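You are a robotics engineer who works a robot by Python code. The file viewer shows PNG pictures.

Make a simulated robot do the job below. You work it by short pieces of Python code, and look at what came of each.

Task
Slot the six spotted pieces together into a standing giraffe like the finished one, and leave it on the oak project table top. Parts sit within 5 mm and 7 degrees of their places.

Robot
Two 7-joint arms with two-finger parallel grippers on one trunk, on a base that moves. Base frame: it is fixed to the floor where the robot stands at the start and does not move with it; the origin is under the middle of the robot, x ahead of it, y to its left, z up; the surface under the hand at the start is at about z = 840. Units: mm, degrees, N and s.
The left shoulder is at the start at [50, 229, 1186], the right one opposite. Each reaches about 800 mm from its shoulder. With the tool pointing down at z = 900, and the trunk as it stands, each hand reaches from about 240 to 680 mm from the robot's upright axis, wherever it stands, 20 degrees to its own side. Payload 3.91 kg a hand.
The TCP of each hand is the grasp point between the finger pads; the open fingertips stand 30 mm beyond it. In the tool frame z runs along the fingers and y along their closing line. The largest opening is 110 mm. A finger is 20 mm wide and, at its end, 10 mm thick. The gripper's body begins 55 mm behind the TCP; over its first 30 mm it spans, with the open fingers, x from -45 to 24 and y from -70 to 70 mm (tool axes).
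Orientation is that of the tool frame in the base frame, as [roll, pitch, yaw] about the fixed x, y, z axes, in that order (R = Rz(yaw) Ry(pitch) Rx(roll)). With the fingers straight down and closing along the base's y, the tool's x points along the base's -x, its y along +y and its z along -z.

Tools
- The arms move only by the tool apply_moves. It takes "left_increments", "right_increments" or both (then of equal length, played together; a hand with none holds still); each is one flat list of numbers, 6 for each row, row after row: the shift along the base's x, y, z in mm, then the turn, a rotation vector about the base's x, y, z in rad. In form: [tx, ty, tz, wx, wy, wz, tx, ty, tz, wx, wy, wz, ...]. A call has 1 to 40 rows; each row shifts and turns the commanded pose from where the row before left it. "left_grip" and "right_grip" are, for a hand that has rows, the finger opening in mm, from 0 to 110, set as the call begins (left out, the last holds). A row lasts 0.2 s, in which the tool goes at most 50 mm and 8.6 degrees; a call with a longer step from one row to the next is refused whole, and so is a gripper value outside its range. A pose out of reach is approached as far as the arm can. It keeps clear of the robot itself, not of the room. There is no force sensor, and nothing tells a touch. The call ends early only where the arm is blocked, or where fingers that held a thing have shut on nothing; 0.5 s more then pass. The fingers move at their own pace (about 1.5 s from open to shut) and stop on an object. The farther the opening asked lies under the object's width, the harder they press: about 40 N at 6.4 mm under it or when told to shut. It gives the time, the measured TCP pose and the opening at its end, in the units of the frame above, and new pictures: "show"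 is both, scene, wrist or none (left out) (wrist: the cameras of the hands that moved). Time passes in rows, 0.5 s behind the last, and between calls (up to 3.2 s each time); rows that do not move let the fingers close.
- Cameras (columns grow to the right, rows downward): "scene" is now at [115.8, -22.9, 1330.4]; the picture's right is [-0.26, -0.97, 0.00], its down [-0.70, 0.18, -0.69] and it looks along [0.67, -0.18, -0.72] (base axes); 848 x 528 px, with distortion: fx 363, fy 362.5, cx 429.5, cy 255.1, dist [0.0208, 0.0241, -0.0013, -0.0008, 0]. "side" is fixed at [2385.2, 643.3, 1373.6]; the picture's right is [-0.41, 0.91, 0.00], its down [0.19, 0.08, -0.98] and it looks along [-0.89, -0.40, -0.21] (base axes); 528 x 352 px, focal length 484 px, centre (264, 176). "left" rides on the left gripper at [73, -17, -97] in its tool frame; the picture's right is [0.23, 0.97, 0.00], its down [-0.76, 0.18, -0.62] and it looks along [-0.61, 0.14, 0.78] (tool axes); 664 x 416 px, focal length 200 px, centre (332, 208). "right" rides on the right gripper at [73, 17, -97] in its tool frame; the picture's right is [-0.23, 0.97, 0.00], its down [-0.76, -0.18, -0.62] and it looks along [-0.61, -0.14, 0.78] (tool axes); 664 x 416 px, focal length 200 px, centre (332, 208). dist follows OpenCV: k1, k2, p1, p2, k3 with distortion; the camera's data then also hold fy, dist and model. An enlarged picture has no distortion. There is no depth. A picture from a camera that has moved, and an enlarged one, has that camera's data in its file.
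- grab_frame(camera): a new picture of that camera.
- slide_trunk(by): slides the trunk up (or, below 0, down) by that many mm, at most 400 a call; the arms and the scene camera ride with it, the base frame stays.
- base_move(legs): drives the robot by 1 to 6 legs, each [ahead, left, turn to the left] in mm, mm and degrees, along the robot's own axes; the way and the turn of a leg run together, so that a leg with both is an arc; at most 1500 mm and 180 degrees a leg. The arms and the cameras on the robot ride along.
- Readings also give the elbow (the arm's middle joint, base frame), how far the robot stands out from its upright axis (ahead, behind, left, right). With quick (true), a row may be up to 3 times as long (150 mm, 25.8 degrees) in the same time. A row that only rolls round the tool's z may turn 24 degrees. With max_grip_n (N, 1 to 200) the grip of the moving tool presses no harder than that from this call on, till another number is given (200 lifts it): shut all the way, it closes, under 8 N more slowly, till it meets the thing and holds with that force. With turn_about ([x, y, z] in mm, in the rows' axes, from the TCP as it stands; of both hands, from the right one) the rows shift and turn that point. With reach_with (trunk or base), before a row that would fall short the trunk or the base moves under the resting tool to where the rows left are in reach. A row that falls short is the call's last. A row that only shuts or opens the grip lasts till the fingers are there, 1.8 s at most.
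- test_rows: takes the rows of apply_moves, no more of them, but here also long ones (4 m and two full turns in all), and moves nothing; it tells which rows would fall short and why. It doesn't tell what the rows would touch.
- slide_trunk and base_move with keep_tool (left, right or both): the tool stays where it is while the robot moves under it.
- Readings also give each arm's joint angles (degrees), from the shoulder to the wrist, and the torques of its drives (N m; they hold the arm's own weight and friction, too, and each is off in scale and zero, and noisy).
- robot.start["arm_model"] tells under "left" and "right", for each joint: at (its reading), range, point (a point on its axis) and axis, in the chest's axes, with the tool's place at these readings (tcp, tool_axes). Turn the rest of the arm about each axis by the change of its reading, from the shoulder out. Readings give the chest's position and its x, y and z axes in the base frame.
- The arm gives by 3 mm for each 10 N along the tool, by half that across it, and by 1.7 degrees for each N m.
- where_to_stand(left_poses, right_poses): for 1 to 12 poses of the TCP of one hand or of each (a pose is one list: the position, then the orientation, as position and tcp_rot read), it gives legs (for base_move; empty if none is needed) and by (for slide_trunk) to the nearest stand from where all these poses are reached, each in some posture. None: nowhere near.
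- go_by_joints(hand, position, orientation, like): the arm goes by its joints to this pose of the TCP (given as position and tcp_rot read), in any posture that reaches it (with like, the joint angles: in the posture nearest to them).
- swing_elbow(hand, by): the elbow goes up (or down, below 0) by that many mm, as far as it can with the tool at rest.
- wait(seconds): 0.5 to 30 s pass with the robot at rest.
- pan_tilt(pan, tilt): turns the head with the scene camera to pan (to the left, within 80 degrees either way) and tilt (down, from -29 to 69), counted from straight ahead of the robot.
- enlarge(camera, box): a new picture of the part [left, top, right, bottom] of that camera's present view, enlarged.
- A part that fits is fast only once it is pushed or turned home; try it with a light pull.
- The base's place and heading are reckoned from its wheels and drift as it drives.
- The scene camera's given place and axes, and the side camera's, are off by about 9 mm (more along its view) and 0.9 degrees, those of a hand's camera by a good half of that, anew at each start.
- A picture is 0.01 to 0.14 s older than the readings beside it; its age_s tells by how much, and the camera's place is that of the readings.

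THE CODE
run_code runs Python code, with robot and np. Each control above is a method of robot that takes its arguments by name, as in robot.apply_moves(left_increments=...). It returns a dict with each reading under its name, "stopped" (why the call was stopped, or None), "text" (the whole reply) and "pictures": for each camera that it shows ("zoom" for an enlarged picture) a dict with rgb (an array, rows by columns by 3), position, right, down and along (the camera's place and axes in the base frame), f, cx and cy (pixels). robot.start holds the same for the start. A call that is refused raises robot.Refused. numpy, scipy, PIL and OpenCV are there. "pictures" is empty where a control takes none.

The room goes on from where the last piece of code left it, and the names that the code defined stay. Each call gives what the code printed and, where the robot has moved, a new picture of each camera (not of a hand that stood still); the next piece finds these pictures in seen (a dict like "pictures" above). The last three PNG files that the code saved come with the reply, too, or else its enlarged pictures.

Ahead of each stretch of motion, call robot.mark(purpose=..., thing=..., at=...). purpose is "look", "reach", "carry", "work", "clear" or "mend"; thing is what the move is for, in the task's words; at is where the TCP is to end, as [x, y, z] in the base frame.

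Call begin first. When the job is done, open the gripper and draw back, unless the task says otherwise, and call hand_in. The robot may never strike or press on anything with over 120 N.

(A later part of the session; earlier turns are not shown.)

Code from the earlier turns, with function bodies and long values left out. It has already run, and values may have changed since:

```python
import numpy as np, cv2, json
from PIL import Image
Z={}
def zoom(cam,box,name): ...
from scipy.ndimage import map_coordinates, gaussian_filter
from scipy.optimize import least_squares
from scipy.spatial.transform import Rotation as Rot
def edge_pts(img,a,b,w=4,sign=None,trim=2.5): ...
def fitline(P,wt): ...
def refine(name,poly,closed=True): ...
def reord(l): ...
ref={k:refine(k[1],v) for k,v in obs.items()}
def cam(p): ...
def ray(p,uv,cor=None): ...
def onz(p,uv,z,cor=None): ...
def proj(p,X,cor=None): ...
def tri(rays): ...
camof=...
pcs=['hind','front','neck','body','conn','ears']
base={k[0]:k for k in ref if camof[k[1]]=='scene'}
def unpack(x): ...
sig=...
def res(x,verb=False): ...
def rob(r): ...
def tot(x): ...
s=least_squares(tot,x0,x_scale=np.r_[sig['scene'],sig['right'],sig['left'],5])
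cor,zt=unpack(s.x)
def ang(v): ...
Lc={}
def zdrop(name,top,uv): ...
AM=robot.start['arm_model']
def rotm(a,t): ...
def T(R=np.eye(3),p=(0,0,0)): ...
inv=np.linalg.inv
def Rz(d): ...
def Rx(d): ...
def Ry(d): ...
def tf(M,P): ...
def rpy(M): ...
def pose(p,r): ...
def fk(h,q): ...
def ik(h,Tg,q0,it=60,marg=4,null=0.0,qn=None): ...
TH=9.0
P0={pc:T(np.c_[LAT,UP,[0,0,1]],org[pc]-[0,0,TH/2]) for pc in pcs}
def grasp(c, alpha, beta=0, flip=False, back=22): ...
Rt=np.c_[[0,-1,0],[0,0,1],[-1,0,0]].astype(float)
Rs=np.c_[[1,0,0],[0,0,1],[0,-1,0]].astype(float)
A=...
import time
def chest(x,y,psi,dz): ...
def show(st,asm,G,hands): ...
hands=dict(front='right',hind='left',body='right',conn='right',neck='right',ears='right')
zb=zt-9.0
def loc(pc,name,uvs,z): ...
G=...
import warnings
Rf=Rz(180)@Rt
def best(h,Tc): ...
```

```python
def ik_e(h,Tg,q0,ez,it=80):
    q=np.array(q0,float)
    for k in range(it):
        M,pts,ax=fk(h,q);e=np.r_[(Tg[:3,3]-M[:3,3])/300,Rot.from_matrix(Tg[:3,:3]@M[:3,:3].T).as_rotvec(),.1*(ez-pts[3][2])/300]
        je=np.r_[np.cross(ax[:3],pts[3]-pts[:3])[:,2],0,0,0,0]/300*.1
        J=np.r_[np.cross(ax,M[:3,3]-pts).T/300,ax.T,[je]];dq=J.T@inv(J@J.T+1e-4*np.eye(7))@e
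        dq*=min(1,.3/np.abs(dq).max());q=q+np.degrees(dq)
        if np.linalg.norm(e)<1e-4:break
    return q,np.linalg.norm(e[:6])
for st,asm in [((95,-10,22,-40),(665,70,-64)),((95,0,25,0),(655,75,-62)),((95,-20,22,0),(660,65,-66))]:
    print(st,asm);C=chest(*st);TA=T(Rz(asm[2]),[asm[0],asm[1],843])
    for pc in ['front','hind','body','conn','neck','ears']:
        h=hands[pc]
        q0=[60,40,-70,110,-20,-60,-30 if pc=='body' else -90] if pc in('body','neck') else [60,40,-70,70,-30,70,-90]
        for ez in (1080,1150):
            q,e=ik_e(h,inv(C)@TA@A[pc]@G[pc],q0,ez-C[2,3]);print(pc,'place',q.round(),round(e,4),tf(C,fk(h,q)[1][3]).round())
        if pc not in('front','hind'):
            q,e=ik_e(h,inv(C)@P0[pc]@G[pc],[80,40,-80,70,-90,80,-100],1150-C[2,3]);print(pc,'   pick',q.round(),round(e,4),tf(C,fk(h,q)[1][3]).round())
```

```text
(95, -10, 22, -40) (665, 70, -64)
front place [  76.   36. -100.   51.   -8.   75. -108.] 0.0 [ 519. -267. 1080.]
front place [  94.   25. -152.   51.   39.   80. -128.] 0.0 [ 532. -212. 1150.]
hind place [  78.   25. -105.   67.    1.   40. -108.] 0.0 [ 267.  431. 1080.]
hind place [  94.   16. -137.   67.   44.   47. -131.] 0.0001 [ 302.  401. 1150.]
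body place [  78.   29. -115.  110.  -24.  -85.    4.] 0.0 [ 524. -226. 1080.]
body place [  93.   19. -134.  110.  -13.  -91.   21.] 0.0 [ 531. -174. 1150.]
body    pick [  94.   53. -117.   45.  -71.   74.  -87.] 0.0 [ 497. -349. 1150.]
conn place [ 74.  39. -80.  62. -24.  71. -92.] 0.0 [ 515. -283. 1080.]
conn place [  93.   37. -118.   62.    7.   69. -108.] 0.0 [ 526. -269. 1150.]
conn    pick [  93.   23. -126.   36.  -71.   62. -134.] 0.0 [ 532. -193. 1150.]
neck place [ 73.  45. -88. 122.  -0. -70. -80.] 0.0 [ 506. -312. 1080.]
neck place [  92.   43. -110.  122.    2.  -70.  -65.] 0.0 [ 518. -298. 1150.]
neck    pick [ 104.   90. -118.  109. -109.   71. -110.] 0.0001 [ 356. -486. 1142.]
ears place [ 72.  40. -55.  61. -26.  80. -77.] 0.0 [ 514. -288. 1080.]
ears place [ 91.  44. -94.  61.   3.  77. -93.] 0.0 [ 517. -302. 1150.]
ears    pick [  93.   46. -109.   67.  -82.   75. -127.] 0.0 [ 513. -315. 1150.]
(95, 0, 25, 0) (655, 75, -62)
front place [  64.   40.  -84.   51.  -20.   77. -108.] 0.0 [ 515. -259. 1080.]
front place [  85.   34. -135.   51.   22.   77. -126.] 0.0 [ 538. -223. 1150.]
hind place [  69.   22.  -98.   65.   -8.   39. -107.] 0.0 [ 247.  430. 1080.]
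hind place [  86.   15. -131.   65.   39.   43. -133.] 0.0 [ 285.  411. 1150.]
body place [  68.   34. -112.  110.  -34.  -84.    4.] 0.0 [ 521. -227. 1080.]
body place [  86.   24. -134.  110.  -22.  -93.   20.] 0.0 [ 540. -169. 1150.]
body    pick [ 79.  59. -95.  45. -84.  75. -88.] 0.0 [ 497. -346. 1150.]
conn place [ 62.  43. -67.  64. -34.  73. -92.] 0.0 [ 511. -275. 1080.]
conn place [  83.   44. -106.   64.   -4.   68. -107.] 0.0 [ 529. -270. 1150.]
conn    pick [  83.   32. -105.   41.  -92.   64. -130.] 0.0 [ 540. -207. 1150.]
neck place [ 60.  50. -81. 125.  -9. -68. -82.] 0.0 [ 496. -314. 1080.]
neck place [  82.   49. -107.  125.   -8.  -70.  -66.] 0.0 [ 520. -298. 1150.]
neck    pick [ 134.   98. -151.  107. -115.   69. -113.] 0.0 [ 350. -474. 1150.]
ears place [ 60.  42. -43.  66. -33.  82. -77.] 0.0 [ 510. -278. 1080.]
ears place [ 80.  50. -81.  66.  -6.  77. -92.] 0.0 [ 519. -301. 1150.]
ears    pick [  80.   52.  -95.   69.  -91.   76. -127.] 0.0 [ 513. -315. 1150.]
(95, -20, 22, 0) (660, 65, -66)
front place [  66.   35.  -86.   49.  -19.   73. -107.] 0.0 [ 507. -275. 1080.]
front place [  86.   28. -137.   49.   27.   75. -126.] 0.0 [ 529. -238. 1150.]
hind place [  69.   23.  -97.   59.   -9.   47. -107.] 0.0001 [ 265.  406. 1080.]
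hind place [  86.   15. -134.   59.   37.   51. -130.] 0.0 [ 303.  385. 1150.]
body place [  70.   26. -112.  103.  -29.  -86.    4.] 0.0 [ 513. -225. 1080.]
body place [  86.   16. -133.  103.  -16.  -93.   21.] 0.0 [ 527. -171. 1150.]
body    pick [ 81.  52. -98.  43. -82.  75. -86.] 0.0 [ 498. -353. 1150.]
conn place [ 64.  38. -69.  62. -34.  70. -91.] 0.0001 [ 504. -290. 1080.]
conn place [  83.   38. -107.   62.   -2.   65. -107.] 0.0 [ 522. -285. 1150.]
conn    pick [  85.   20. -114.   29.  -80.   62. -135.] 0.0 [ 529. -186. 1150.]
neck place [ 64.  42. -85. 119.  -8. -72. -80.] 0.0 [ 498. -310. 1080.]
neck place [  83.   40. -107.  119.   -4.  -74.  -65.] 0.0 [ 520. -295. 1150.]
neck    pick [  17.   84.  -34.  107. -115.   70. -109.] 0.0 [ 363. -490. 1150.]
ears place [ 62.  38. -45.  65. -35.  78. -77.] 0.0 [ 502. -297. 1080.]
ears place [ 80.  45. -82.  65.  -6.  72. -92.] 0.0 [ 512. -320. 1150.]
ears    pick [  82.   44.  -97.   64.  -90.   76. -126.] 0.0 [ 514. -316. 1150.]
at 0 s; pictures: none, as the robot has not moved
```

```python
def zoom(cam_,box,name,save=True,gain=None):
    r=robot.enlarge(camera=cam_,box=[int(b) for b in box])
    p=r['pictures']['zoom']; Z[name]=p; camof[name]=cam_
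    if save:
        im=p['rgb'] if gain is None else (255*(p['rgb']/255.)**gain).astype(np.uint8)
        Image.fromarray(im).save(name+'.png')
    return p
zoom('left',[190,130,302,200],'lf1',False);zoom('left',[350,165,462,235],'lf2',False);zoom('left',[150,200,290,290],'ls1',False);zoom('left',[385,235,525,325],'ls2',False)
zoom('right',[200,180,312,250],'rf1',False);zoom('right',[360,150,472,220],'rf2',False);zoom('right',[150,255,290,345],'rs1',False);zoom('right',[360,230,500,320],'rs2',False)
zoom('scene',[345,110,485,197],'sr1',False);zoom('scene',[470,90,610,177],'sr2',False);zoom('scene',[130,110,270,197],'sl1',False);zoom('scene',[0,130,140,217],'sl2',False)
def sheet(names,fn,gain=.6,cols=2):
    ims=[(255*(Z[n]['rgb']/255.)**gain).astype(np.uint8) for n in names]
    Image.fromarray(np.vstack([np.hstack(ims[i:i+cols]) for i in range(0,len(ims),cols)])).save(fn)
sheet(['lf1','lf2','ls1','ls2'],'a.png');sheet(['rf1','rf2','rs1','rs2'],'b.png');sheet(['sr1','sr2','sl1','sl2'],'c.png')
```

```text
at 0 s; pictures: a.png, b.png, c.png
```

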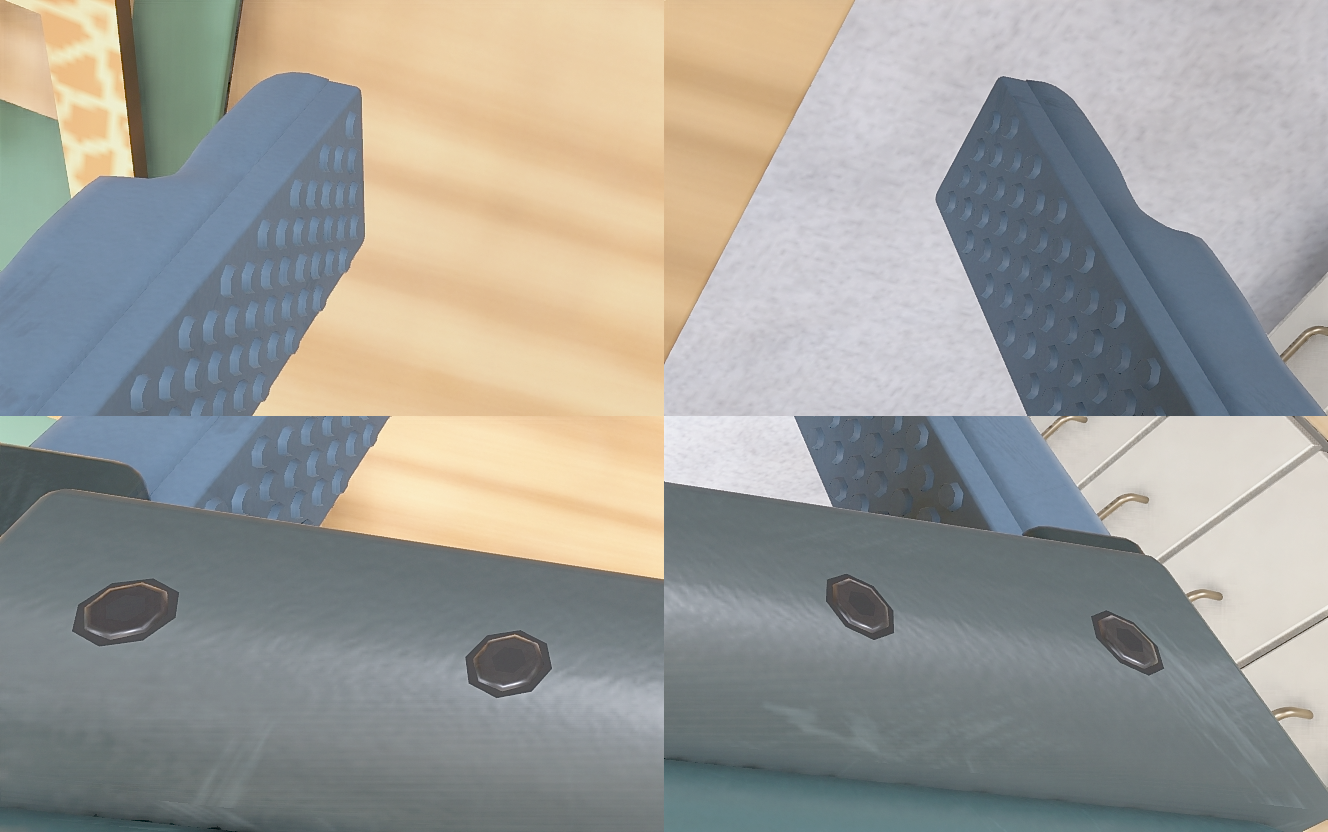

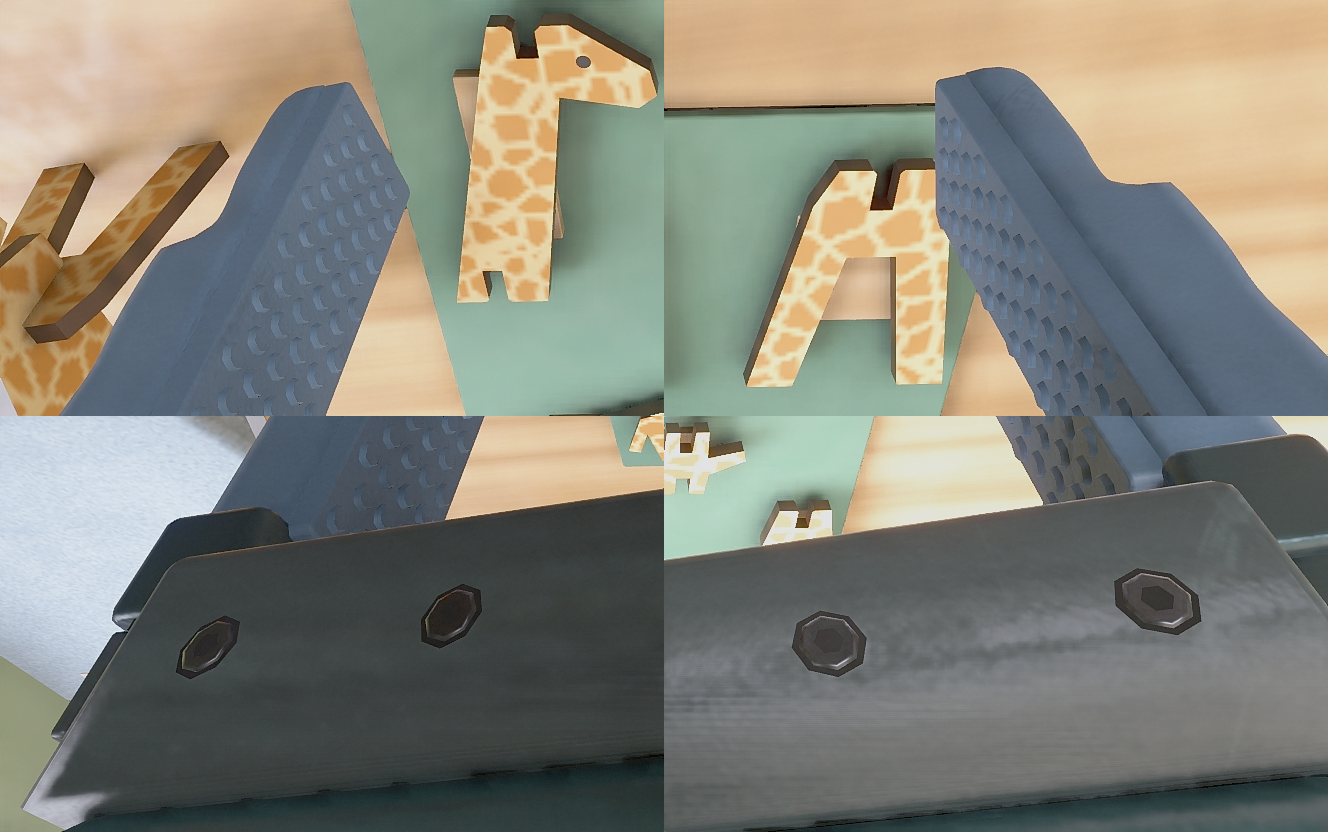

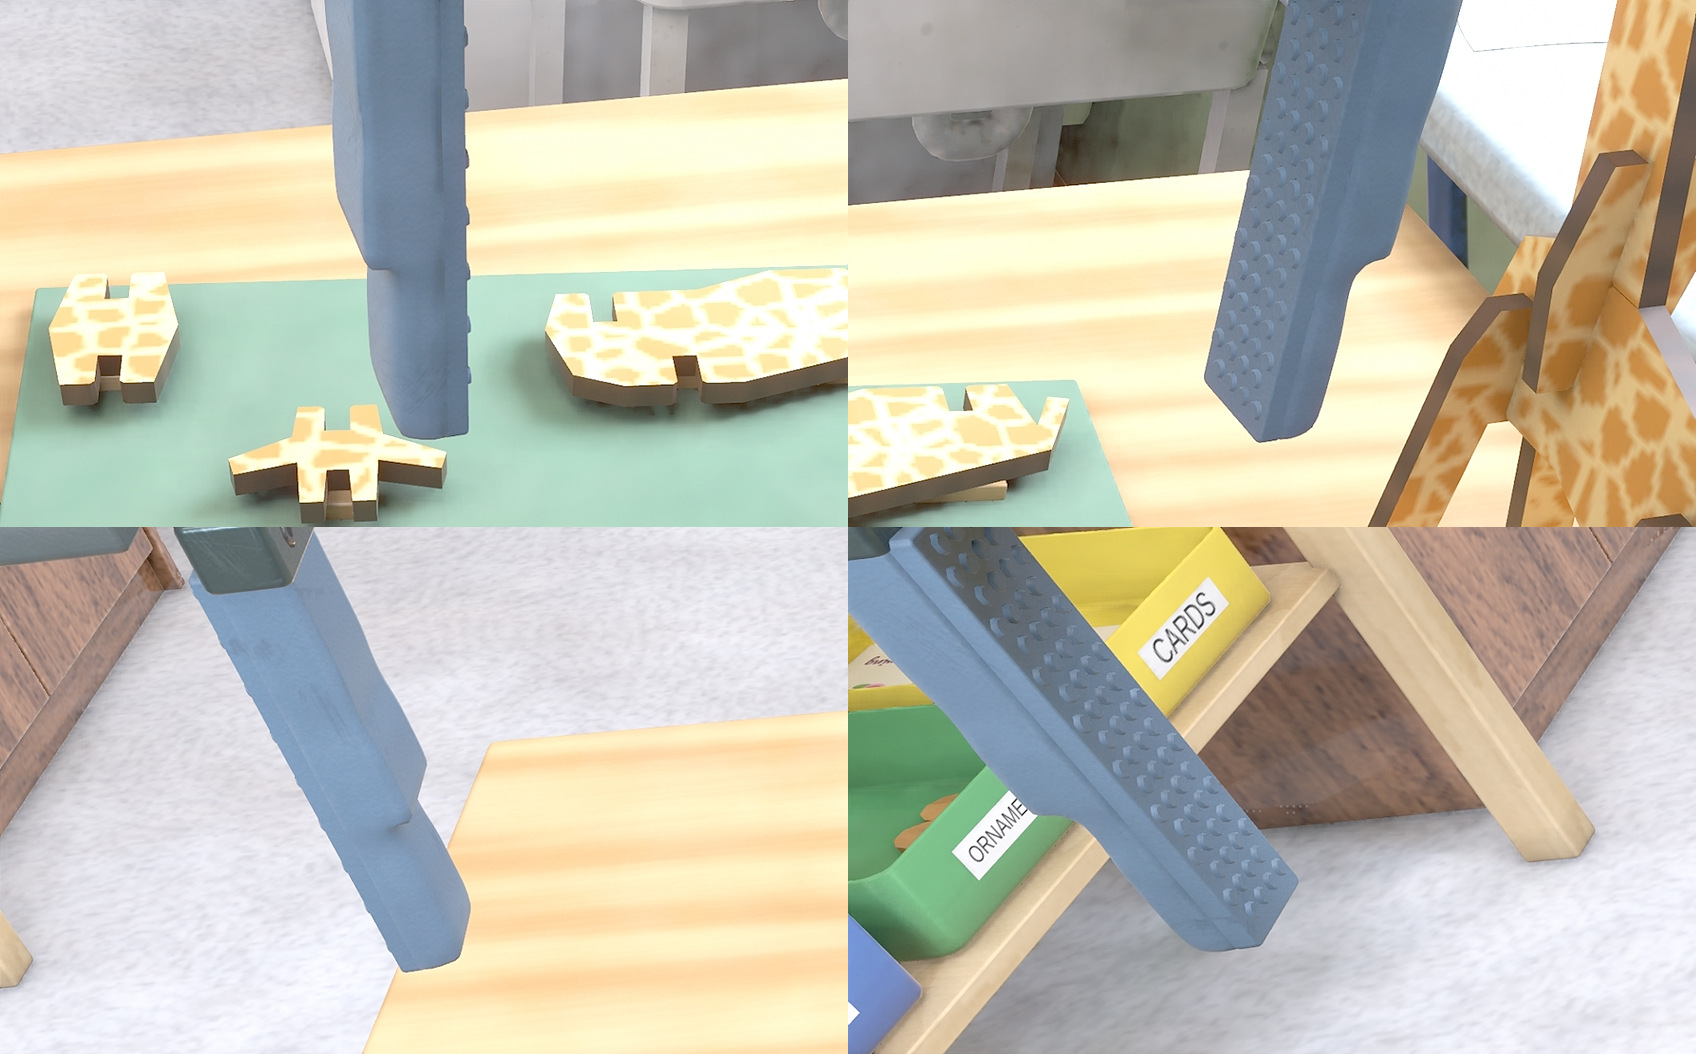

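```python
S=robot.start
def cur(h,s=None):
    s=S if s is None else s
    return pose(s[h+'_position'],s[h+'_tcp_rot'])
TS={h:cur(h) for h in('left','right')}
FO=[('left','lf1','t',1,-1,(361,86)),('left','lf1','t',-1,-1,(365,244)),('left','lf2','t',1,1,(336,74)),('left','lf2','t',-1,1,(271,200)),
('left','ls1','s',2,-1,(126,196)),('left','ls1','s',1,-1,(508,248)),('left','ls2','s',1,1,(196,191)),('left','ls2','s',2,1,(463,227)),
('right','rf1','t',1,-1,(349,80)),('right','rf1','t',-1,-1,(411,194)),('right','rf2','t',1,1,(271,79)),('right','rf2','t',-1,1,(272,222)),
('right','rs1','s',2,-1,(208,231)),('right','rs1','s',1,-1,(451,200)),('right','rs2','s',1,1,(165,227)),('right','rs2','s',2,1,(493,185)),
('right','sr1','t',1,1,(468,435)),('right','sr2','t',1,-1,(411,444)),('right','sr2','t',-1,-1,(355,380)),('left','sl1','t',1,-1,(402,446)),('left','sl2','t',1,1,(413,419)),('left','sl2','t',-1,1,(452,352)),
('right','fingR','s',2,1,(275,109)),('right','fingR','s',1,1,(372,99)),('right','fingR','s',1,-1,(595,76)),('right','fingR','s',2,-1,(682,68)),
('left','fingL','s',2,1,(42,186)),('left','fingL','s',1,1,(138,176)),('left','fingL','s',1,-1,(363,153)),('left','fingL','s',2,-1,(450,144))]
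camof.update(fingR='scene',fingL='scene',mat='scene')
def fres(cor,g):
    r=[]
    for h,nm,k,a,b,uv in FO:
        P=[a*g[0],b*g[1],g[2]] if k=='t' else [g[3],b*g[4+a],g[4]]
        X=tf(TS[h],P);p=Z[nm];r.append((proj(p,X,cor[camof[nm]])[0]-uv)*((X-p['position'])@p['along'])/p['f'])
    return np.array(r)
g0=np.array([10,55.5,30,15,-62,28,52]);gs=np.array([.5,.5,.3,10,10,10,10])
ref['hind','legsleft'][1]=np.nan
def tot2(x):
    cor,z=unpack(x)
    return np.r_[rob(res(x))*.7,np.concatenate([cor[c]/sig[c] for c in cor]),fres(cor,x[19:]).ravel()/.2,(x[19:]-g0)/gs]
s2=least_squares(tot2,np.r_[s.x,g0],x_scale=np.r_[sig['scene'],sig['right'],sig['left'],5,gs]);cor,zt=unpack(s2.x);gfit=s2.x[19:]
for c in cor:print(c,cor[c][:3],np.degrees(cor[c][3:]))
print(zt,gfit);res(s2.x,True);print(fres(cor,gfit).T)
print(np.sqrt(np.diag(np.linalg.inv(s2.jac.T@s2.jac))))
```

```text
scene [ 3.64 -0.03  8.68] [-0.93  0.63  0.04]
right [-0.3  -4.11 -8.18] [ 0.64  0.03 -0.08]
left [-0.33  2.79  0.1 ] [0.03 0.   0.21]
864.5502370717713 [  9.92  55.86  30.01  22.75 -64.42  25.28  45.98]
('front', 'legsright') [0.26 0.08] [0.26 0.06]
('hind', 'legsright') [0.16 0.17] [0.12 0.08]
('neck', 'neckright') [0.23 0.27] [ 0.22 -0.24]
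('body', 'bodyright') [0.27 0.27] [-0.14 -0.01]
('ears', 'bodyright') [0.21 0.19] [-0.19  0.04]
('front', 'legsleft') [0.26 0.14] [0.23 0.08]
('hind', 'legsleft') [0.32 0.3 ] [-0.32 -0.3 ]
('body', 'bodyleft') [0.15 0.37] [-0.01 -0.17]
[[ 0.15  0.11  0.11 -0.05 -0.   -0.1  -0.01  0.03 -0.01  0.    0.08  0.   -0.09 -0.09  0.04 -0.01 -0.09 -0.06 -0.13  0.07 -0.18  0.03  0.1  -0.04  0.05  0.03
   0.17  0.12 -0.1   0.18]
 [ 0.13 -0.11  0.06  0.02 -0.02 -0.04  0.01  0.04 -0.13 -0.13  0.16 -0.27 -0.09 -0.06  0.06  0.09 -0.17  0.18 -0.27  0.24  0.06 -0.25 -0.25 -0.16  0.02 -0.13
   0.11  0.14  0.09  0.06]]
[0.26 0.45 0.33 0.   0.   0.   0.13 0.28 0.32 0.   0.   0.   0.1  0.27 0.31 0.   0.   0.   0.52 0.07 0.08 0.3  0.19 0.32 0.08 0.09]
at 0 s; pictures: none, as the robot has not moved
```

```python
W={pc:onz(Z[base[pc][1]],ref[base[pc]],zt,cor['scene']) for pc in pcs}
org={'hind':(W['hind'][0]+W['hind'][5])/2,'front':(W['front'][0]+W['front'][5])/2}
for pc in pcs[2:]:org[pc]=(W[pc][3]+W[pc][4])/2
for pc,i,j in [('hind',0,5),('front',0,5),('neck',0,7),('body',0,7),('conn',17,8),('ears',20,9)]:
    v=W[pc][i]-W[pc][j];v/=np.linalg.norm(v);u=np.cross([0,0,1],v)
    P0[pc]=T(np.c_[v,u,[0,0,1]],org[pc]-[0,0,TH/2]);Lc[pc]=tf(inv(P0[pc]),W[pc])[:,:2]
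    print(pc,org[pc],round(ang(v)-90,2),[(i,*p) for i,p in enumerate(Lc[pc].round(1).tolist())])
print('mat',tri([ray(Z['mat'],(787,444),cor['scene']),ray(Z['neckright'],(16,39),cor['right'])]),tri([ray(Z['mat'],(30,475),cor['scene']),ray(Z['legsleft'],(618,208),cor['left'])]),tri([ray(Z['mat'],(31,486),cor['scene']),ray(Z['legsleft'],(623,205),cor['left'])]))
print('model foot',tri([ray(Z['girlow'],(343,491),cor['scene']),ray(Z['rf1'],(219,141),cor['right'])]),tri([ray(Z['girlow'],(461,472),cor['scene']),ray(Z['rf1'],(83,163),cor['right'])]))
```

```text
hind [666.51 -57.09 864.55] -11.66 [(0, 42.9, 0.0), (1, 22.8, -0.0), (2, 10.4, 67.3), (3, -9.5, 67.4), (4, -22.8, 0.1), (5, -42.9, 0.0), (6, -26.4, 91.4), (7, -18.3, 107.3), (8, -5.2, 107.1), (9, -3.9, 105.6), (10, -4.0, 89.4), (11, 5.2, 89.3), (12, 5.2, 105.4), (13, 5.8, 107.2), (14, 19.6, 107.1), (15, 27.6, 91.2)]
front [ 658.69 -182.71  864.55] -11.67 [(0, 43.0, 0.0), (1, 22.9, -0.0), (2, 10.3, 81.3), (3, -9.6, 81.2), (4, -22.8, 0.1), (5, -43.0, 0.0), (6, -26.5, 107.3), (7, -18.5, 123.2), (8, -5.2, 123.1), (9, -4.0, 121.6), (10, -4.1, 103.3), (11, 5.0, 103.3), (12, 5.1, 121.5), (13, 6.4, 123.2), (14, 19.6, 123.1), (15, 27.5, 107.1)]
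neck [ 639.05 -343.64  864.55] -11.76 [(0, 23.1, -19.7), (1, 5.2, -19.6), (2, 4.5, -17.4), (3, 4.6, 0.0), (4, -4.6, -0.0), (5, -4.6, -17.6), (6, -5.9, -19.8), (7, -20.1, -19.7), (8, 19.3, 129.2), (9, 27.1, 129.2), (10, 29.5, 126.6), (11, 29.5, 114.2), (12, 38.7, 114.2), (13, 38.7, 127.2), (14, 40.5, 129.1), (15, 52.1, 129.2), (16, 82.2, 107.3), (17, 84.1, 95.3), (18, 76.1, 89.3), (19, 44.1, 95.2)]
body [ 800.44 -254.28  864.55] -11.19 [(0, 16.9, -19.7), (1, 5.4, -19.7), (2, 4.4, -17.1), (3, 4.5, -0.2), (4, -4.5, 0.2), (5, -4.6, -17.4), (6, -6.2, -19.7), (7, -37.0, -19.7), (8, -66.9, -31.5), (9, -96.0, -31.6), (10, -97.3, -29.6), (11, -97.2, -13.9), (12, -106.4, -13.8), (13, -106.3, -29.2), (14, -108.1, -31.6), (15, -122.9, -31.6), (16, -128.7, -2.1), (17, -136.7, -21.8), (18, -144.9, -19.8), (19, -130.7, 14.0), (20, -46.7, 41.8), (21, -32.5, 41.8), (22, -31.4, 40.1), (23, -31.3, 23.9), (24, -22.3, 23.9), (25, -22.2, 40.0), (26, -20.5, 41.8), (27, -2.6, 41.8), (28, 15.2, 33.8), (29, 23.1, 4.2)]
conn [862.19 -79.99 864.55] -11.78 [(0, 16.8, -17.7), (1, 5.4, -17.9), (2, 4.4, -15.2), (3, 4.5, 0.0), (4, -4.5, -0.0), (5, -4.6, -15.1), (6, -5.6, -18.9), (7, -17.1, -17.4), (8, -23.9, 18.9), (9, -16.7, 55.4), (10, -5.9, 55.5), (11, -4.3, 53.6), (12, -4.4, 37.6), (13, 4.7, 37.8), (14, 4.7, 53.6), (15, 5.7, 55.5), (16, 17.2, 55.6), (17, 24.0, 18.9)]
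ears [ 758.66 -142.88  864.55] -11.72 [(0, 14.0, -14.8), (1, 5.4, -14.9), (2, 4.5, -12.7), (3, 4.6, -0.1), (4, -4.6, 0.1), (5, -4.5, -12.7), (6, -5.7, -14.8), (7, -14.0, -14.9), (8, -16.0, 2.9), (9, -37.8, 14.8), (10, -35.8, 23.9), (11, -14.0, 18.0), (12, -12.8, 40.8), (13, -4.7, 40.8), (14, -3.8, 23.0), (15, 4.1, 23.0), (16, 5.1, 40.7), (17, 13.3, 40.8), (18, 14.1, 18.0), (19, 36.0, 24.0), (20, 38.0, 14.8), (21, 16.1, 3.0)]
mat (array([ 479.41, -347.83,  848.52]), [0.14, 0.14]) (array([558.97,  21.37, 845.71]), [0.26, 0.26]) (array([558.67,  21.78, 838.76]), [0.47, 0.47])
model foot (array([ 557.2, -445.1,  841.3]), [0.25, 0.25]) (array([ 554.87, -511.55,  840.84]), [0.28, 0.28])
at 0 s; pictures: none, as the robot has not moved
```

```python
sw=4.6;cw=6.0;cd=2.0
def slotB(c,yb,ye): return [(c+cw,ye),(c+sw,ye+cd),(c+sw,yb),(c-sw,yb),(c-sw,ye+cd),(c-cw,ye)]
def slotT(c,yb,ye): return [(c-cw,ye),(c-sw,ye-cd),(c-sw,yb),(c+sw,yb),(c+sw,ye-cd),(c+cw,ye)]
def leg(cr,sh,top,sb): return [(43,0),(23,0),(10,cr),(-10,cr),(-23,0),(-43,0),(-27,sh),(-19,top)]+slotT(0,sb,top)+[(19,top),(27,sh)]
SH={'hind':leg(68,92,108,90),'front':leg(82,108,124,104),
'neck':[(23,-20)]+slotB(0,0,-20)+[(-20,-20),(19,130)]+slotT(34,115,130)+[(52,130),(82,108),(84,96),(76,90),(44,96)],
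'body':[(17,-20)]+slotB(0,0,-20)+[(-37,-20),(-67,-32)]+slotB(-102,-14,-32)+[(-123,-32),(-129,-2),(-137,-22),(-145,-20),(-131,14),(-47,42)]+slotT(-27,24,42)+[(-3,42),(15,34),(23,4)],
'conn':[(17,-18)]+slotB(0,0,-18)+[(-17,-18),(-24,19),(-17,56)]+slotT(0,38,56)+[(17,56),(24,19)],
'ears':[(14,-15)]+slotB(0,0,-15)+[(-14,-15),(-16,3),(-38,15),(-36,24),(-14,18),(-13,41),(-5,41),(-4,23),(4,23),(5,41),(13,41),(14,18),(36,24),(38,15),(16,3)]}
SH={k:np.array(v,float) for k,v in SH.items()}
A={'front':T(Rf,[0,0,0]),'hind':T(Rt,[-102,0,0]),'body':T(Rs,[0,0,104]),'conn':T(Rf,[-27,0,128]),'neck':T(Rs,[-27,0,166]),'ears':T(Rf,[7,0,281])}
from scipy.ndimage import distance_transform_edt
SDF={};EDG={}
for k,P in SH.items():
    lo=P.min(0)-6;n=((P.max(0)+6-lo)*5).astype(int);m=np.zeros((n[1],n[0]),np.uint8);cv2.fillPoly(m,[np.round((P-lo)*5).astype(np.int32)],1)
    SDF[k]=(lo,(distance_transform_edt(1-m)-distance_transform_edt(m))/5)
    E=[];N=len(P);nr=[]
    for i in range(N):
        t=P[(i+1)%N]-P[i];t=t/np.linalg.norm(t);nr.append(np.array([-t[1],t[0],0]))   # clockwise outline
    for i in range(N):
        a,b=P[i],P[(i+1)%N];L=np.linalg.norm(b-a);t=(b-a)/L
        for s_ in np.arange(1,L-.9,1.0):
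            for zz in(1,-1):E.append(np.r_[a+s_*t,zz*TH/2,t,0,0,0,zz,nr[i]])
        for zz in np.arange(-3.5,3.6,1):E.append(np.r_[a,zz,0,0,1,nr[i-1],nr[i]])
    EDG[k]=np.array(E)
def hidden_prism(k,M,C,X,own):
    Mi=inv(M);c=tf(Mi,C);x=tf(Mi,X);d=c-x;L=np.linalg.norm(d,axis=1);d/=L[:,None];mg=-.15 if own else .5
    dz=np.where(np.abs(d[:,2])<1e-6,1e-6,d[:,2]);t1=(-TH/2-mg-x[:,2])/dz;t2=(TH/2+mg-x[:,2])/dz
    ta=np.maximum(np.minimum(t1,t2),.6);tb=np.minimum(np.maximum(t1,t2),np.minimum(L,ta+200));ok=tb>ta
    ts=ta[:,None]+(tb-ta)[:,None]*np.linspace(0,1,25);q=x[:,None,:2]+ts[...,None]*d[:,None,:2];lo,sd=SDF[k]
    v=map_coordinates(sd,[(q[...,1]-lo[1])*5,(q[...,0]-lo[0])*5],order=1,cval=10)
    return ok&(v.min(1)<(-.45 if own else .5))
def hidden_box(M,lo,hi,C,X):
    Mi=inv(M);c=tf(Mi,C);x=tf(Mi,X);d=c-x;d=np.where(np.abs(d)<1e-9,1e-9,d)
    t1=(np.array(lo)-x)/d;t2=(np.array(hi)-x)/d
    return np.minimum(np.maximum(t1,t2).min(1),1)>np.maximum(np.minimum(t1,t2).max(1),0)
def boxes(p,cname):
    B=[]
    for h in('left','right'):
        M,o=p.get('hands',{h:(TS[h],110) for h in TS})[h];o=o/2
        B+=[(M,(-11,o-1,-60),(11,o+11,31)),(M,(-11,-o-11,-60),(11,-o+1,31)),(M,(-11,o,-60),(11,o+16,2)),(M,(-11,-o-16,-60),(11,-o,2)),(M,(-20,-72,-85),(24,72,-53)),(M,(-46,-72,-140),(26,72,-68))]
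        if h!=cname:B+=[(M,(20,-45,-135),(100,45,-75)),(M,(-45,-45,-240),(45,45,-130))]
    return B
def visible(nm,k,poses,c=None):
    p=Z[nm];cn=camof[nm];C,_=ray(p,(0,0),cor[cn] if c is None else c);M=poses[k];E=EDG[k];X=tf(M,E[:,:3]);v=tf(inv(M),C)-E[:,:3];v/=np.linalg.norm(v,axis=1)[:,None]
    f1=(v*E[:,6:9]).sum(1);f2=(v*E[:,9:12]).sum(1);thick=E[:,5]==1
    ok=np.where(thick,(f1*f2<0)&(np.abs(f1)>.03)&(np.abs(f2)>.03),(f1>0)|(f2>0))
    for j,Mj in poses.items(): ok&=~hidden_prism(j,Mj,C,X,j==k)
    for Mb,lo,hi in boxes(p,cn): ok&=~hidden_box(Mb,lo,hi,C,X)
    uv=proj(p,X,cor[cn] if c is None else c);H,W_=p['rgb'].shape[:2]
    ok&=(uv[:,0]>3)&(uv[:,0]<W_-4)&(uv[:,1]>3)&(uv[:,1]<H-4)&((X-C)@p['along']>20)
    thin=~thick&(f1>0)&(f2>0)&(f2*TH*p['f']/np.linalg.norm(X-C,axis=1)<3)|~thick&(f1<0)&(f2*TH*p['f']/np.linalg.norm(X-C,axis=1)<3)
    return np.where(ok&~thin)[0],np.where(ok)[0]
def match(nm,k,poses,wmm,c=None):
    p=Z[nm];c=cor[camof[nm]] if c is None else c;idx,_=visible(nm,k,poses,c)
    if len(idx)==0:return None
    if 'R' not in p:p['R']=gaussian_filter(p['rgb'][...,0].astype(float),.7)
    E=EDG[k][idx];X=tf(poses[k],E[:,:3]);uv=proj(p,X,c);t=proj(p,tf(poses[k],E[:,:3]+.1*E[:,3:6]),c)-uv;tl=np.linalg.norm(t,axis=1);t/=tl[:,None];n=np.c_[t[:,1],-t[:,0]]
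    mmpx=((X-p['position'])@p['along'])/p['f'];w=max(2.0,wmm/np.median(mmpx));o=np.arange(-w,w+.01,.25 if w<8 else .5)
    P=uv[:,None]+o[None,:,None]*n[:,None];v=map_coordinates(p['R'],[P[...,1],P[...,0]],order=3 if w<8 else 1,mode='nearest',prefilter=False)
    g=np.abs(np.gradient(v,o,axis=1));j=(g*np.exp(-.5*(o/w)**2)).argmax(1);ii=np.arange(len(j))
    for _ in range(3):
        jm=np.clip(j-1,0,len(o)-1);jp=np.clip(j+1,0,len(o)-1);j=np.where(g[ii,jp]>g[ii,j],jp,np.where(g[ii,jm]>g[ii,j],jm,j))
    gm=g[ii,j];ok=(gm>7)&(j>0)&(j<len(o)-1)
    wt=np.clip(gm/25,0,1)*np.minimum(1,tl*10*mmpx)
    return dict(nm=nm,k=k,P=E[ok,:3],uv=(uv+o[j][:,None]*n)[ok],n=n[ok],wt=wt[ok],mm=mmpx[ok],tot=len(idx))
def dT(M,x,c):
    R=Rot.from_rotvec(x[3:]).as_matrix();return T(R,c-R@c+x[:3])@M
CEN={k:np.r_[(P.min(0)+P.max(0))/2,0] for k,P in SH.items()}
def track(names,poses,free,ws=(4,2,1,.6),camsig=None,groups=None,psig=(30,.3),verb=True):
    """free: list of rigid groups of pieces. camsig: dict camera->(mm,rad) for per-shot camera noise"""
    poses=dict(poses);free=[[f] if isinstance(f,str) else f for f in free];p0=dict(poses)
    shots=sorted({(camof[n],Z[n].get('t',0)) for n in names});cs=[s_ for s_ in shots if camsig and s_[0] in camsig]
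    x=np.zeros(6*(len(free)+len(cs)));cen=[np.mean([tf(p0[k],CEN[k]) for k in g],0) for g in free]
    sg=np.concatenate([np.repeat(psig,3)]*len(free)+[np.repeat(camsig[s_[0]],3) for s_ in cs])
    def state(x):
        ps=dict(p0)
        for i,g in enumerate(free):
            for k in g:ps[k]=dT(p0[k],x[6*i:6*i+6],cen[i])
        cc={s_:cor[s_[0]]+(x[6*(len(free)+cs.index(s_)):][:6] if s_ in cs else 0) for s_ in shots}
        return ps,{n:cc[camof[n],Z[n].get('t',0)] for n in names}
    use=groups or [k for g in free for k in g]
    for w in ws:
        for rep in range(2):
            ps,cc=state(x);Ms=[m for n in names for k in use for m in [match(n,k,ps,w,cc[n])] if m and len(m['P'])>3]
            def raw(x):
                ps,cc=state(x);return [((proj(Z[m['nm']],tf(ps[m['k']],m['P']),cc[m['nm']])-m['uv'])*m['n']).sum(1)*m['mm'] for m in Ms]
            wt=np.concatenate([m['wt']/(.08**2+(.5*m['mm'])**2)/12 for m in Ms]);sc=np.concatenate([np.maximum(w/4,.7*m['mm']) for m in Ms])
            for it in range(4):
                r=np.concatenate(raw(x));J=np.array([(np.concatenate(raw(x+np.eye(len(x))[i]*1e-4))-r)/1e-4 for i in range(len(x))]).T if it%2==0 else J
                ww=wt/(1+(r/sc)**2)**(1 if it<2 else 2);Hh=J.T@(J*ww[:,None])+np.diag(1/sg**2);x=x-np.linalg.solve(Hh,J.T@(ww*r)+x/sg**2)
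    ps,cc=state(x);sd=np.sqrt(np.diag(inv(Hh)))
    if verb:
        for m,r in zip(Ms,raw(x)):print('  ',m['nm'],m['k'],len(r),'/',m['tot'],'med %.2f'%np.median(np.abs(r)),'in %.2f'%np.mean(np.abs(r)<np.maximum(.25,m['mm'])))
        for i,g in enumerate(free+cs):print('  ',g,x[6*i:6*i+3],np.degrees(x[6*i+3:6*i+6]),'sd',sd[6*i:6*i+3],np.degrees(sd[6*i+3:6*i+6]))
    global CC;CC=cc
    return ps
def overlay(names,poses,fn,cols=2,cc=None,gain=.8):
    ims=[]
    for nm in names:
        c=(cc or {}).get(nm,cor[camof[nm]]);im=(255*(Z[nm]['rgb']/255.)**gain).astype(np.uint8).copy()
        for k in poses:
            _,idx=visible(nm,k,poses,c)
            if len(idx):
                for u in proj(Z[nm],tf(poses[k],EDG[k][idx,:3]),c):cv2.circle(im,(int(round(u[0]*16)),int(round(u[1]*16))),12,(0,0,255),-1,cv2.LINE_AA,4)
        ims.append(im)
    H=max(i.shape[0] for i in ims);W_=max(i.shape[1] for i in ims);ims=[np.pad(i,((0,H-i.shape[0]),(0,W_-i.shape[1]),(0,0))) for i in ims]
    cols=min(cols,len(ims))
    while len(ims)%cols:ims.append(ims[0]*0)
    Image.fromarray(np.vstack([np.hstack(ims[i:i+cols]) for i in range(0,len(ims),cols)])).save(fn)
cor['side']=np.zeros(6)
start_names=['legs','neck','body','small','legsright','neckright','bodyright','legsleft','bodyleft']
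t=time.time();PP=track(start_names,P0,pcs,ws=(2,1),camsig={'left':(.3,.002),'right':(.3,.002),'scene':(.3,.002)});print(time.time()-t)
for k in pcs:print(k,tf(PP[k],CEN[k]),rpy(PP[k]))
overlay(['legs','body','small','neckright'],PP,'o.png',cc=CC)
```

```text
legs hind 506 / 602 med 0.06 in 0.98
   legs front 481 / 605 med 0.06 in 0.99
   legs ears 24 / 29 med 0.12 in 1.00
   neck front 127 / 146 med 0.02 in 1.00
   neck neck 497 / 591 med 0.06 in 0.94
   body neck 29 / 29 med 0.06 in 0.97
   body body 631 / 717 med 0.03 in 0.97
   small conn 237 / 334 med 0.04 in 0.98
   small ears 279 / 306 med 0.04 in 0.95
   legsright hind 523 / 649 med 0.06 in 0.99
   legsright front 441 / 499 med 0.05 in 1.00
   neckright front 449 / 499 med 0.09 in 0.99
   neckright neck 423 / 502 med 0.10 in 0.94
   neckright ears 33 / 41 med 0.07 in 1.00
   bodyright hind 136 / 142 med 0.12 in 0.98
   bodyright front 172 / 172 med 0.12 in 0.99
   bodyright neck 178 / 180 med 0.00 in 0.98
   bodyright body 285 / 394 med 0.00 in 0.98
   bodyright conn 7 / 7 med 0.25 in 1.00
   bodyright ears 301 / 338 med 0.14 in 0.99
   legsleft hind 504 / 624 med 0.12 in 0.99
   legsleft front 643 / 815 med 0.06 in 0.99
   bodyleft hind 94 / 95 med 0.07 in 0.99
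   bodyleft front 132 / 152 med 0.08 in 1.00
   bodyleft body 466 / 609 med 0.12 in 0.99
   bodyleft ears 302 / 324 med 0.13 in 1.00
   ['hind'] [ 1.36  0.28 -1.02] [-0.13  0.32 -0.31] sd [0.47 0.53 0.45] [0.13 0.09 0.06]
   ['front'] [ 0.83  0.07 -0.59] [-0.19  0.36 -0.31] sd [0.52 0.52 0.46] [0.1  0.08 0.06]
   ['neck'] [ 0.32 -0.04 -0.32] [-0.05  0.4  -0.25] sd [0.58 0.54 0.64] [0.15 0.12 0.06]
   ['body'] [ 1.42 -0.51 -1.32] [-0.09  0.22 -0.23] sd [0.64 0.6  0.67] [0.08 0.09 0.09]
   ['conn'] [ 2.76 -0.19 -1.81] [-0.14  0.22 -0.21] sd [2.8  0.65 1.83] [0.4  0.33 0.16]
   ['ears'] [ 1.93 -0.24 -1.56] [-0.15  0.13 -0.26] sd [0.54 0.58 0.57] [0.17 0.17 0.16]
   ('left', 0) [-0.15 -0.06 -0.01] [ 0.01  0.09 -0.05] sd [0.26 0.27 0.27] [0.07 0.05 0.06]
   ('right', 0) [0.13 0.13 0.  ] [ 0.01 -0.02  0.04] sd [0.25 0.26 0.22] [0.06 0.06 0.06]
   ('scene', 0) [-0.03  0.12 -0.04] [-0.01 -0.    0.02] sd [0.26 0.26 0.23] [0.05 0.05 0.06]
3.3897032737731934
hind [614.99 -45.89 859.03] [ 0.29  0.19 78.02]
front [ 598.8  -170.1   859.46] [ 0.31  0.25 78.02]
neck [ 592.04 -301.14  859.74] [ 0.38  0.13 77.99]
body [ 785.11 -313.66  858.73] [ 0.19  0.13 78.58]
conn [846.35 -76.3  858.24] [ 0.19  0.18 78.01]
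ears [ 747.86 -140.48  858.49] [ 0.1   0.17 78.02]
at 0 s; pictures: o.png
```

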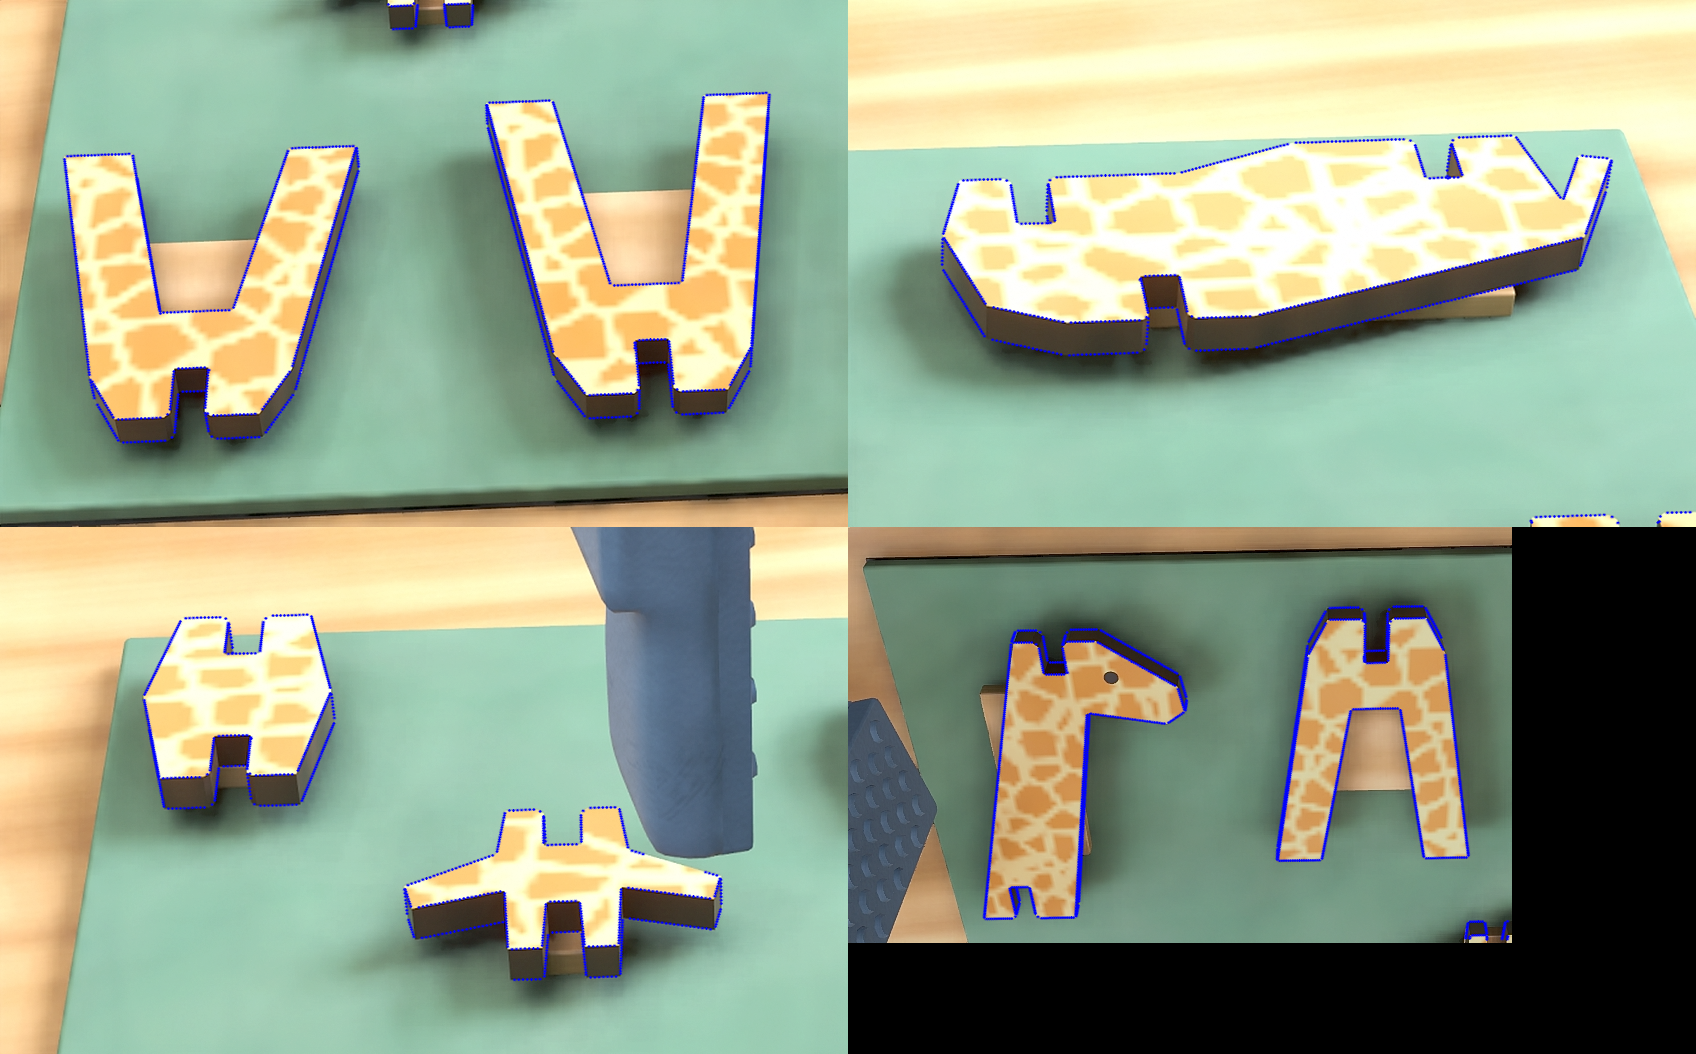

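```python
import inspect
def match(nm,k,poses,wmm,c=None):
    p=Z[nm];c=cor[camof[nm]] if c is None else c;idx,_=visible(nm,k,poses,c)
    if len(idx)==0:return None
    if 'R' not in p:p['R']=gaussian_filter(p['rgb'][...,0].astype(np.float32),.7)
    E=EDG[k][idx];X=tf(poses[k],E[:,:3]);uv=proj(p,X,c);t=proj(p,tf(poses[k],E[:,:3]+.1*E[:,3:6]),c)-uv;tl=np.linalg.norm(t,axis=1);t/=tl[:,None];n=np.c_[t[:,1],-t[:,0]]
    mmpx=((X-p['position'])@p['along'])/p['f'];w=max(2.0,wmm/np.median(mmpx));st=.25 if w<8 else .5;o=np.arange(-w,w+.01,st)
    P=uv[:,None]+o[None,:,None]*n[:,None];v=map_coordinates(p['R'],[P[...,1],P[...,0]],order=3,mode='nearest',prefilter=False).astype(float)
    g=np.abs(np.gradient(v,o,axis=1));j=(g*np.exp(-.5*(o/w)**2)).argmax(1);ii=np.arange(len(j))
    for _ in range(4):
        jm=np.clip(j-1,0,len(o)-1);jp=np.clip(j+1,0,len(o)-1);j=np.where(g[ii,jp]>g[ii,j],jp,np.where(g[ii,jm]>g[ii,j],jm,j))
    gm=g[ii,j];ok=(gm>6)&(j>0)&(j<len(o)-1);a=g[ii,np.clip(j-1,0,len(o)-1)];b=g[ii,np.clip(j+1,0,len(o)-1)]
    off=o[j]+st*np.clip(.5*(b-a)/np.maximum(2*gm-a-b,1e-6),-.5,.5)
    wt=np.clip(gm/25,0,1)*np.minimum(1,tl*10*mmpx)
    return dict(nm=nm,k=k,P=E[ok,:3],uv=(uv+off[:,None]*n)[ok],n=n[ok],wt=wt[ok],mm=mmpx[ok],tot=len(idx))
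def flat(M,k,z=None):
    c=tf(M,CEN[k]);R=Rz(ang(M[:3,0]))
    if z is not None:c[2]=z
    return T(R,c-R@CEN[k])
PP={k:flat(PP[k],k,859.3) for k in pcs}
from scipy.spatial.transform import Slerp
def rows_for(M0,wps,vmm=36,vdeg=7,n=None,smooth=True):
    Ms=[M0]+list(wps);d=[max(np.linalg.norm(b[:3,3]-a[:3,3])/vmm,np.degrees(Rot.from_matrix(b[:3,:3]@a[:3,:3].T).magnitude())/vdeg,1e-3) for a,b in zip(Ms,Ms[1:])]
    s=np.r_[0,np.cumsum(d)];n=n or int(np.ceil(s[-1]))+2
    v=np.minimum(1,np.minimum(np.arange(n)+.5,n-np.arange(n)-.5)/2.0);u=np.r_[0,np.cumsum(v)]/v.sum()*s[-1];u=np.clip(u,0,s[-1])
    P=np.array([np.interp(u,s,[M[i,3] for M in Ms]) for i in range(3)]).T;R=Slerp(s,Rot.from_matrix([M[:3,:3] for M in Ms]))(u)
    if smooth and len(Ms)>2 and n>4:P[1:-1]=.25*P[:-2]+.5*P[1:-1]+.25*P[2:]
    return np.c_[np.diff(P,axis=0),(R[1:]*R[:-1].inv()).as_rotvec()]
CMD={h:cur(h) for h in TS};LOG=[]
def report(hs=('left','right')):
    print('t',S['clock'],'stopped',S['stopped'],'chest',S['chest position'],'base',S['robot x, y, heading'])
    for h in hs:
        M=cur(h);print(h,S[h+'_position'],S[h+'_tcp_rot'],'open',S[h+'_opening'],'q',S[h+'_joint angles'],'elb',S[h+'_elbow'],'tq',S[h+'_joint torques'],'err',M[:3,3]-CMD[h][:3,3],np.degrees(Rot.from_matrix(M[:3,:3]@CMD[h][:3,:3].T).as_rotvec()))
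def move(left=None,right=None,test=False,vmm=36,vdeg=7,n=None,**kw):
    global S
    W_={h:(w if isinstance(w,list) else [w]) for h,w in(('left',left),('right',right)) if w is not None}
    n=n or max(len(rows_for(CMD[h],w,vmm,vdeg)) for h,w in W_.items())
    a={h+'_increments':[float(x) for x in rows_for(CMD[h],w,vmm,vdeg,n).ravel()] for h,w in W_.items()}
    if test:print(n,'rows',robot.test_rows(**a)['text']);return
    S=robot.apply_moves(**a,**kw);LOG.append(S)
    for h,w in W_.items():CMD[h]=w[-1].copy()
    report(list(W_))
    if S['stopped'] or 'short' in S['text']:print(S['text'])
def sh(M,d): M=M.copy();M[:3,3]+=np.array(d,float);return M
def back(M,d): return sh(M,-d*M[:3,2])
def mark(purpose,thing,M): robot.mark(purpose=purpose,thing=thing,at=[round(float(x),1) for x in M[:3,3]])
NS=[0];FR={}
def frame(c):
    r=robot.grab_frame(camera=c);p=r['pictures'][c];FR[c]=p;return p
def shoot(c,X,pad=6,fresh=True):
    p=frame(c) if fresh else FR[c];uv=proj(p,X,cor[c]);H,W_=p['rgb'].shape[:2]
    if 'dist' in p:
        q=(uv-[p['cx'],p['cy']])/p['f'];r2=(q*q).sum(1)[:,None];uv=q*(1+.0208*r2+.0241*r2*r2)*p['f']+[p['cx'],p['cy']]
    lo=uv.min(0)-pad;hi=uv.max(0)+pad;m=(lo+hi)/2;hf=np.maximum((hi-lo)/2,[W_/12,H/12]);lo=np.maximum(m-hf,0);hi=np.minimum(m+hf,[W_,H])
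    if (hi-lo<16).any():return []
    NS[0]+=1;nm='%s%d'%(c,NS[0]);z=zoom(c,[*lo,*hi],nm,False);z['t']=S['clock'];z['hands']={h:(cur(h),S[h+'_opening']) for h in TS};return [nm]
def pts(poses,*ks): return np.vstack([tf(poses[k],np.c_[SH[k],np.full(len(SH[k]),z)]) for k in ks for z in(-4.5,4.5)])
pre=back(PP['hind']@G['hind'],45)
move(left=pre,test=True)
mark('reach','hind legs',PP['hind']@G['hind'])
move(left=pre,left_grip=88)
print(S['text'])
n1=shoot('left',pts(PP,'hind'))+shoot('left',pts(PP,'front','neck'))+shoot('scene',pts(PP,'hind','front'))+shoot('right',pts(PP,'hind','front'))
overlay(n1,PP,'o.png')
```

```text
11 rows every row is in reach
t 2.6 stopped None chest [0.4, 0.2, 1186.2] base [6.3, 0.1, -0.0]
left [585.8, -37.8, 925.1] [179.9, 14.7, 168.0] open 88.1 q [83.4, 0.0, -94.4, 56.3, -104.0, 72.4, -132.9] elb [357.9, 209.2, 1150.0] tq [16.13, -0.37, 3.89, 0.62, -0.38, -0.35, -0.05] err [-1.21  2.16  0.12] [0.16 0.27 0.  ]
clock: 2.6
left_position: [585.8, -37.8, 925.1]
left_tcp_rot: [179.9, 14.7, 168.0]
left_opening: 88.1
left_joint angles: [83.4, 0.0, -94.4, 56.3, -104.0, 72.4, -132.9]
left_joint torques: [16.13, -0.37, 3.89, 0.62, -0.38, -0.35, -0.05]
left_elbow: [357.9, 209.2, 1150.0]
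right_position: [389.2, -149.5, 1163.6]
right_tcp_rot: [-180.0, 0.0, 179.9]
right_opening: 110.1
right_joint angles: [100.5, 39.4, -70.8, 109.1, -72.8, 111.2, -105.5]
right_joint torques: [12.34, -0.48, 5.15, -2.53, -0.01, 0.05, -0.17]
right_elbow: [296.4, -410.7, 1238.3]
left joints allow a turn about the tool's z of: [40.0, -320.0]
trunk travel left (down, up): [-406.0, 97.0]
robot x, y, heading: [6.3, 0.1, -0.0]
stands out: [617.0, 295.0, 295.0, 478.0]
chest position: [0.4, 0.2, 1186.2]
chest axes: [[1.0, 0.0, 0.0], [0.0, 1.0, 0.0], [0.0, 0.0, 1.0]]
head pan, tilt: [-14.9, 46.0]
at 3 s; pictures: scene, left, side, o.png
```

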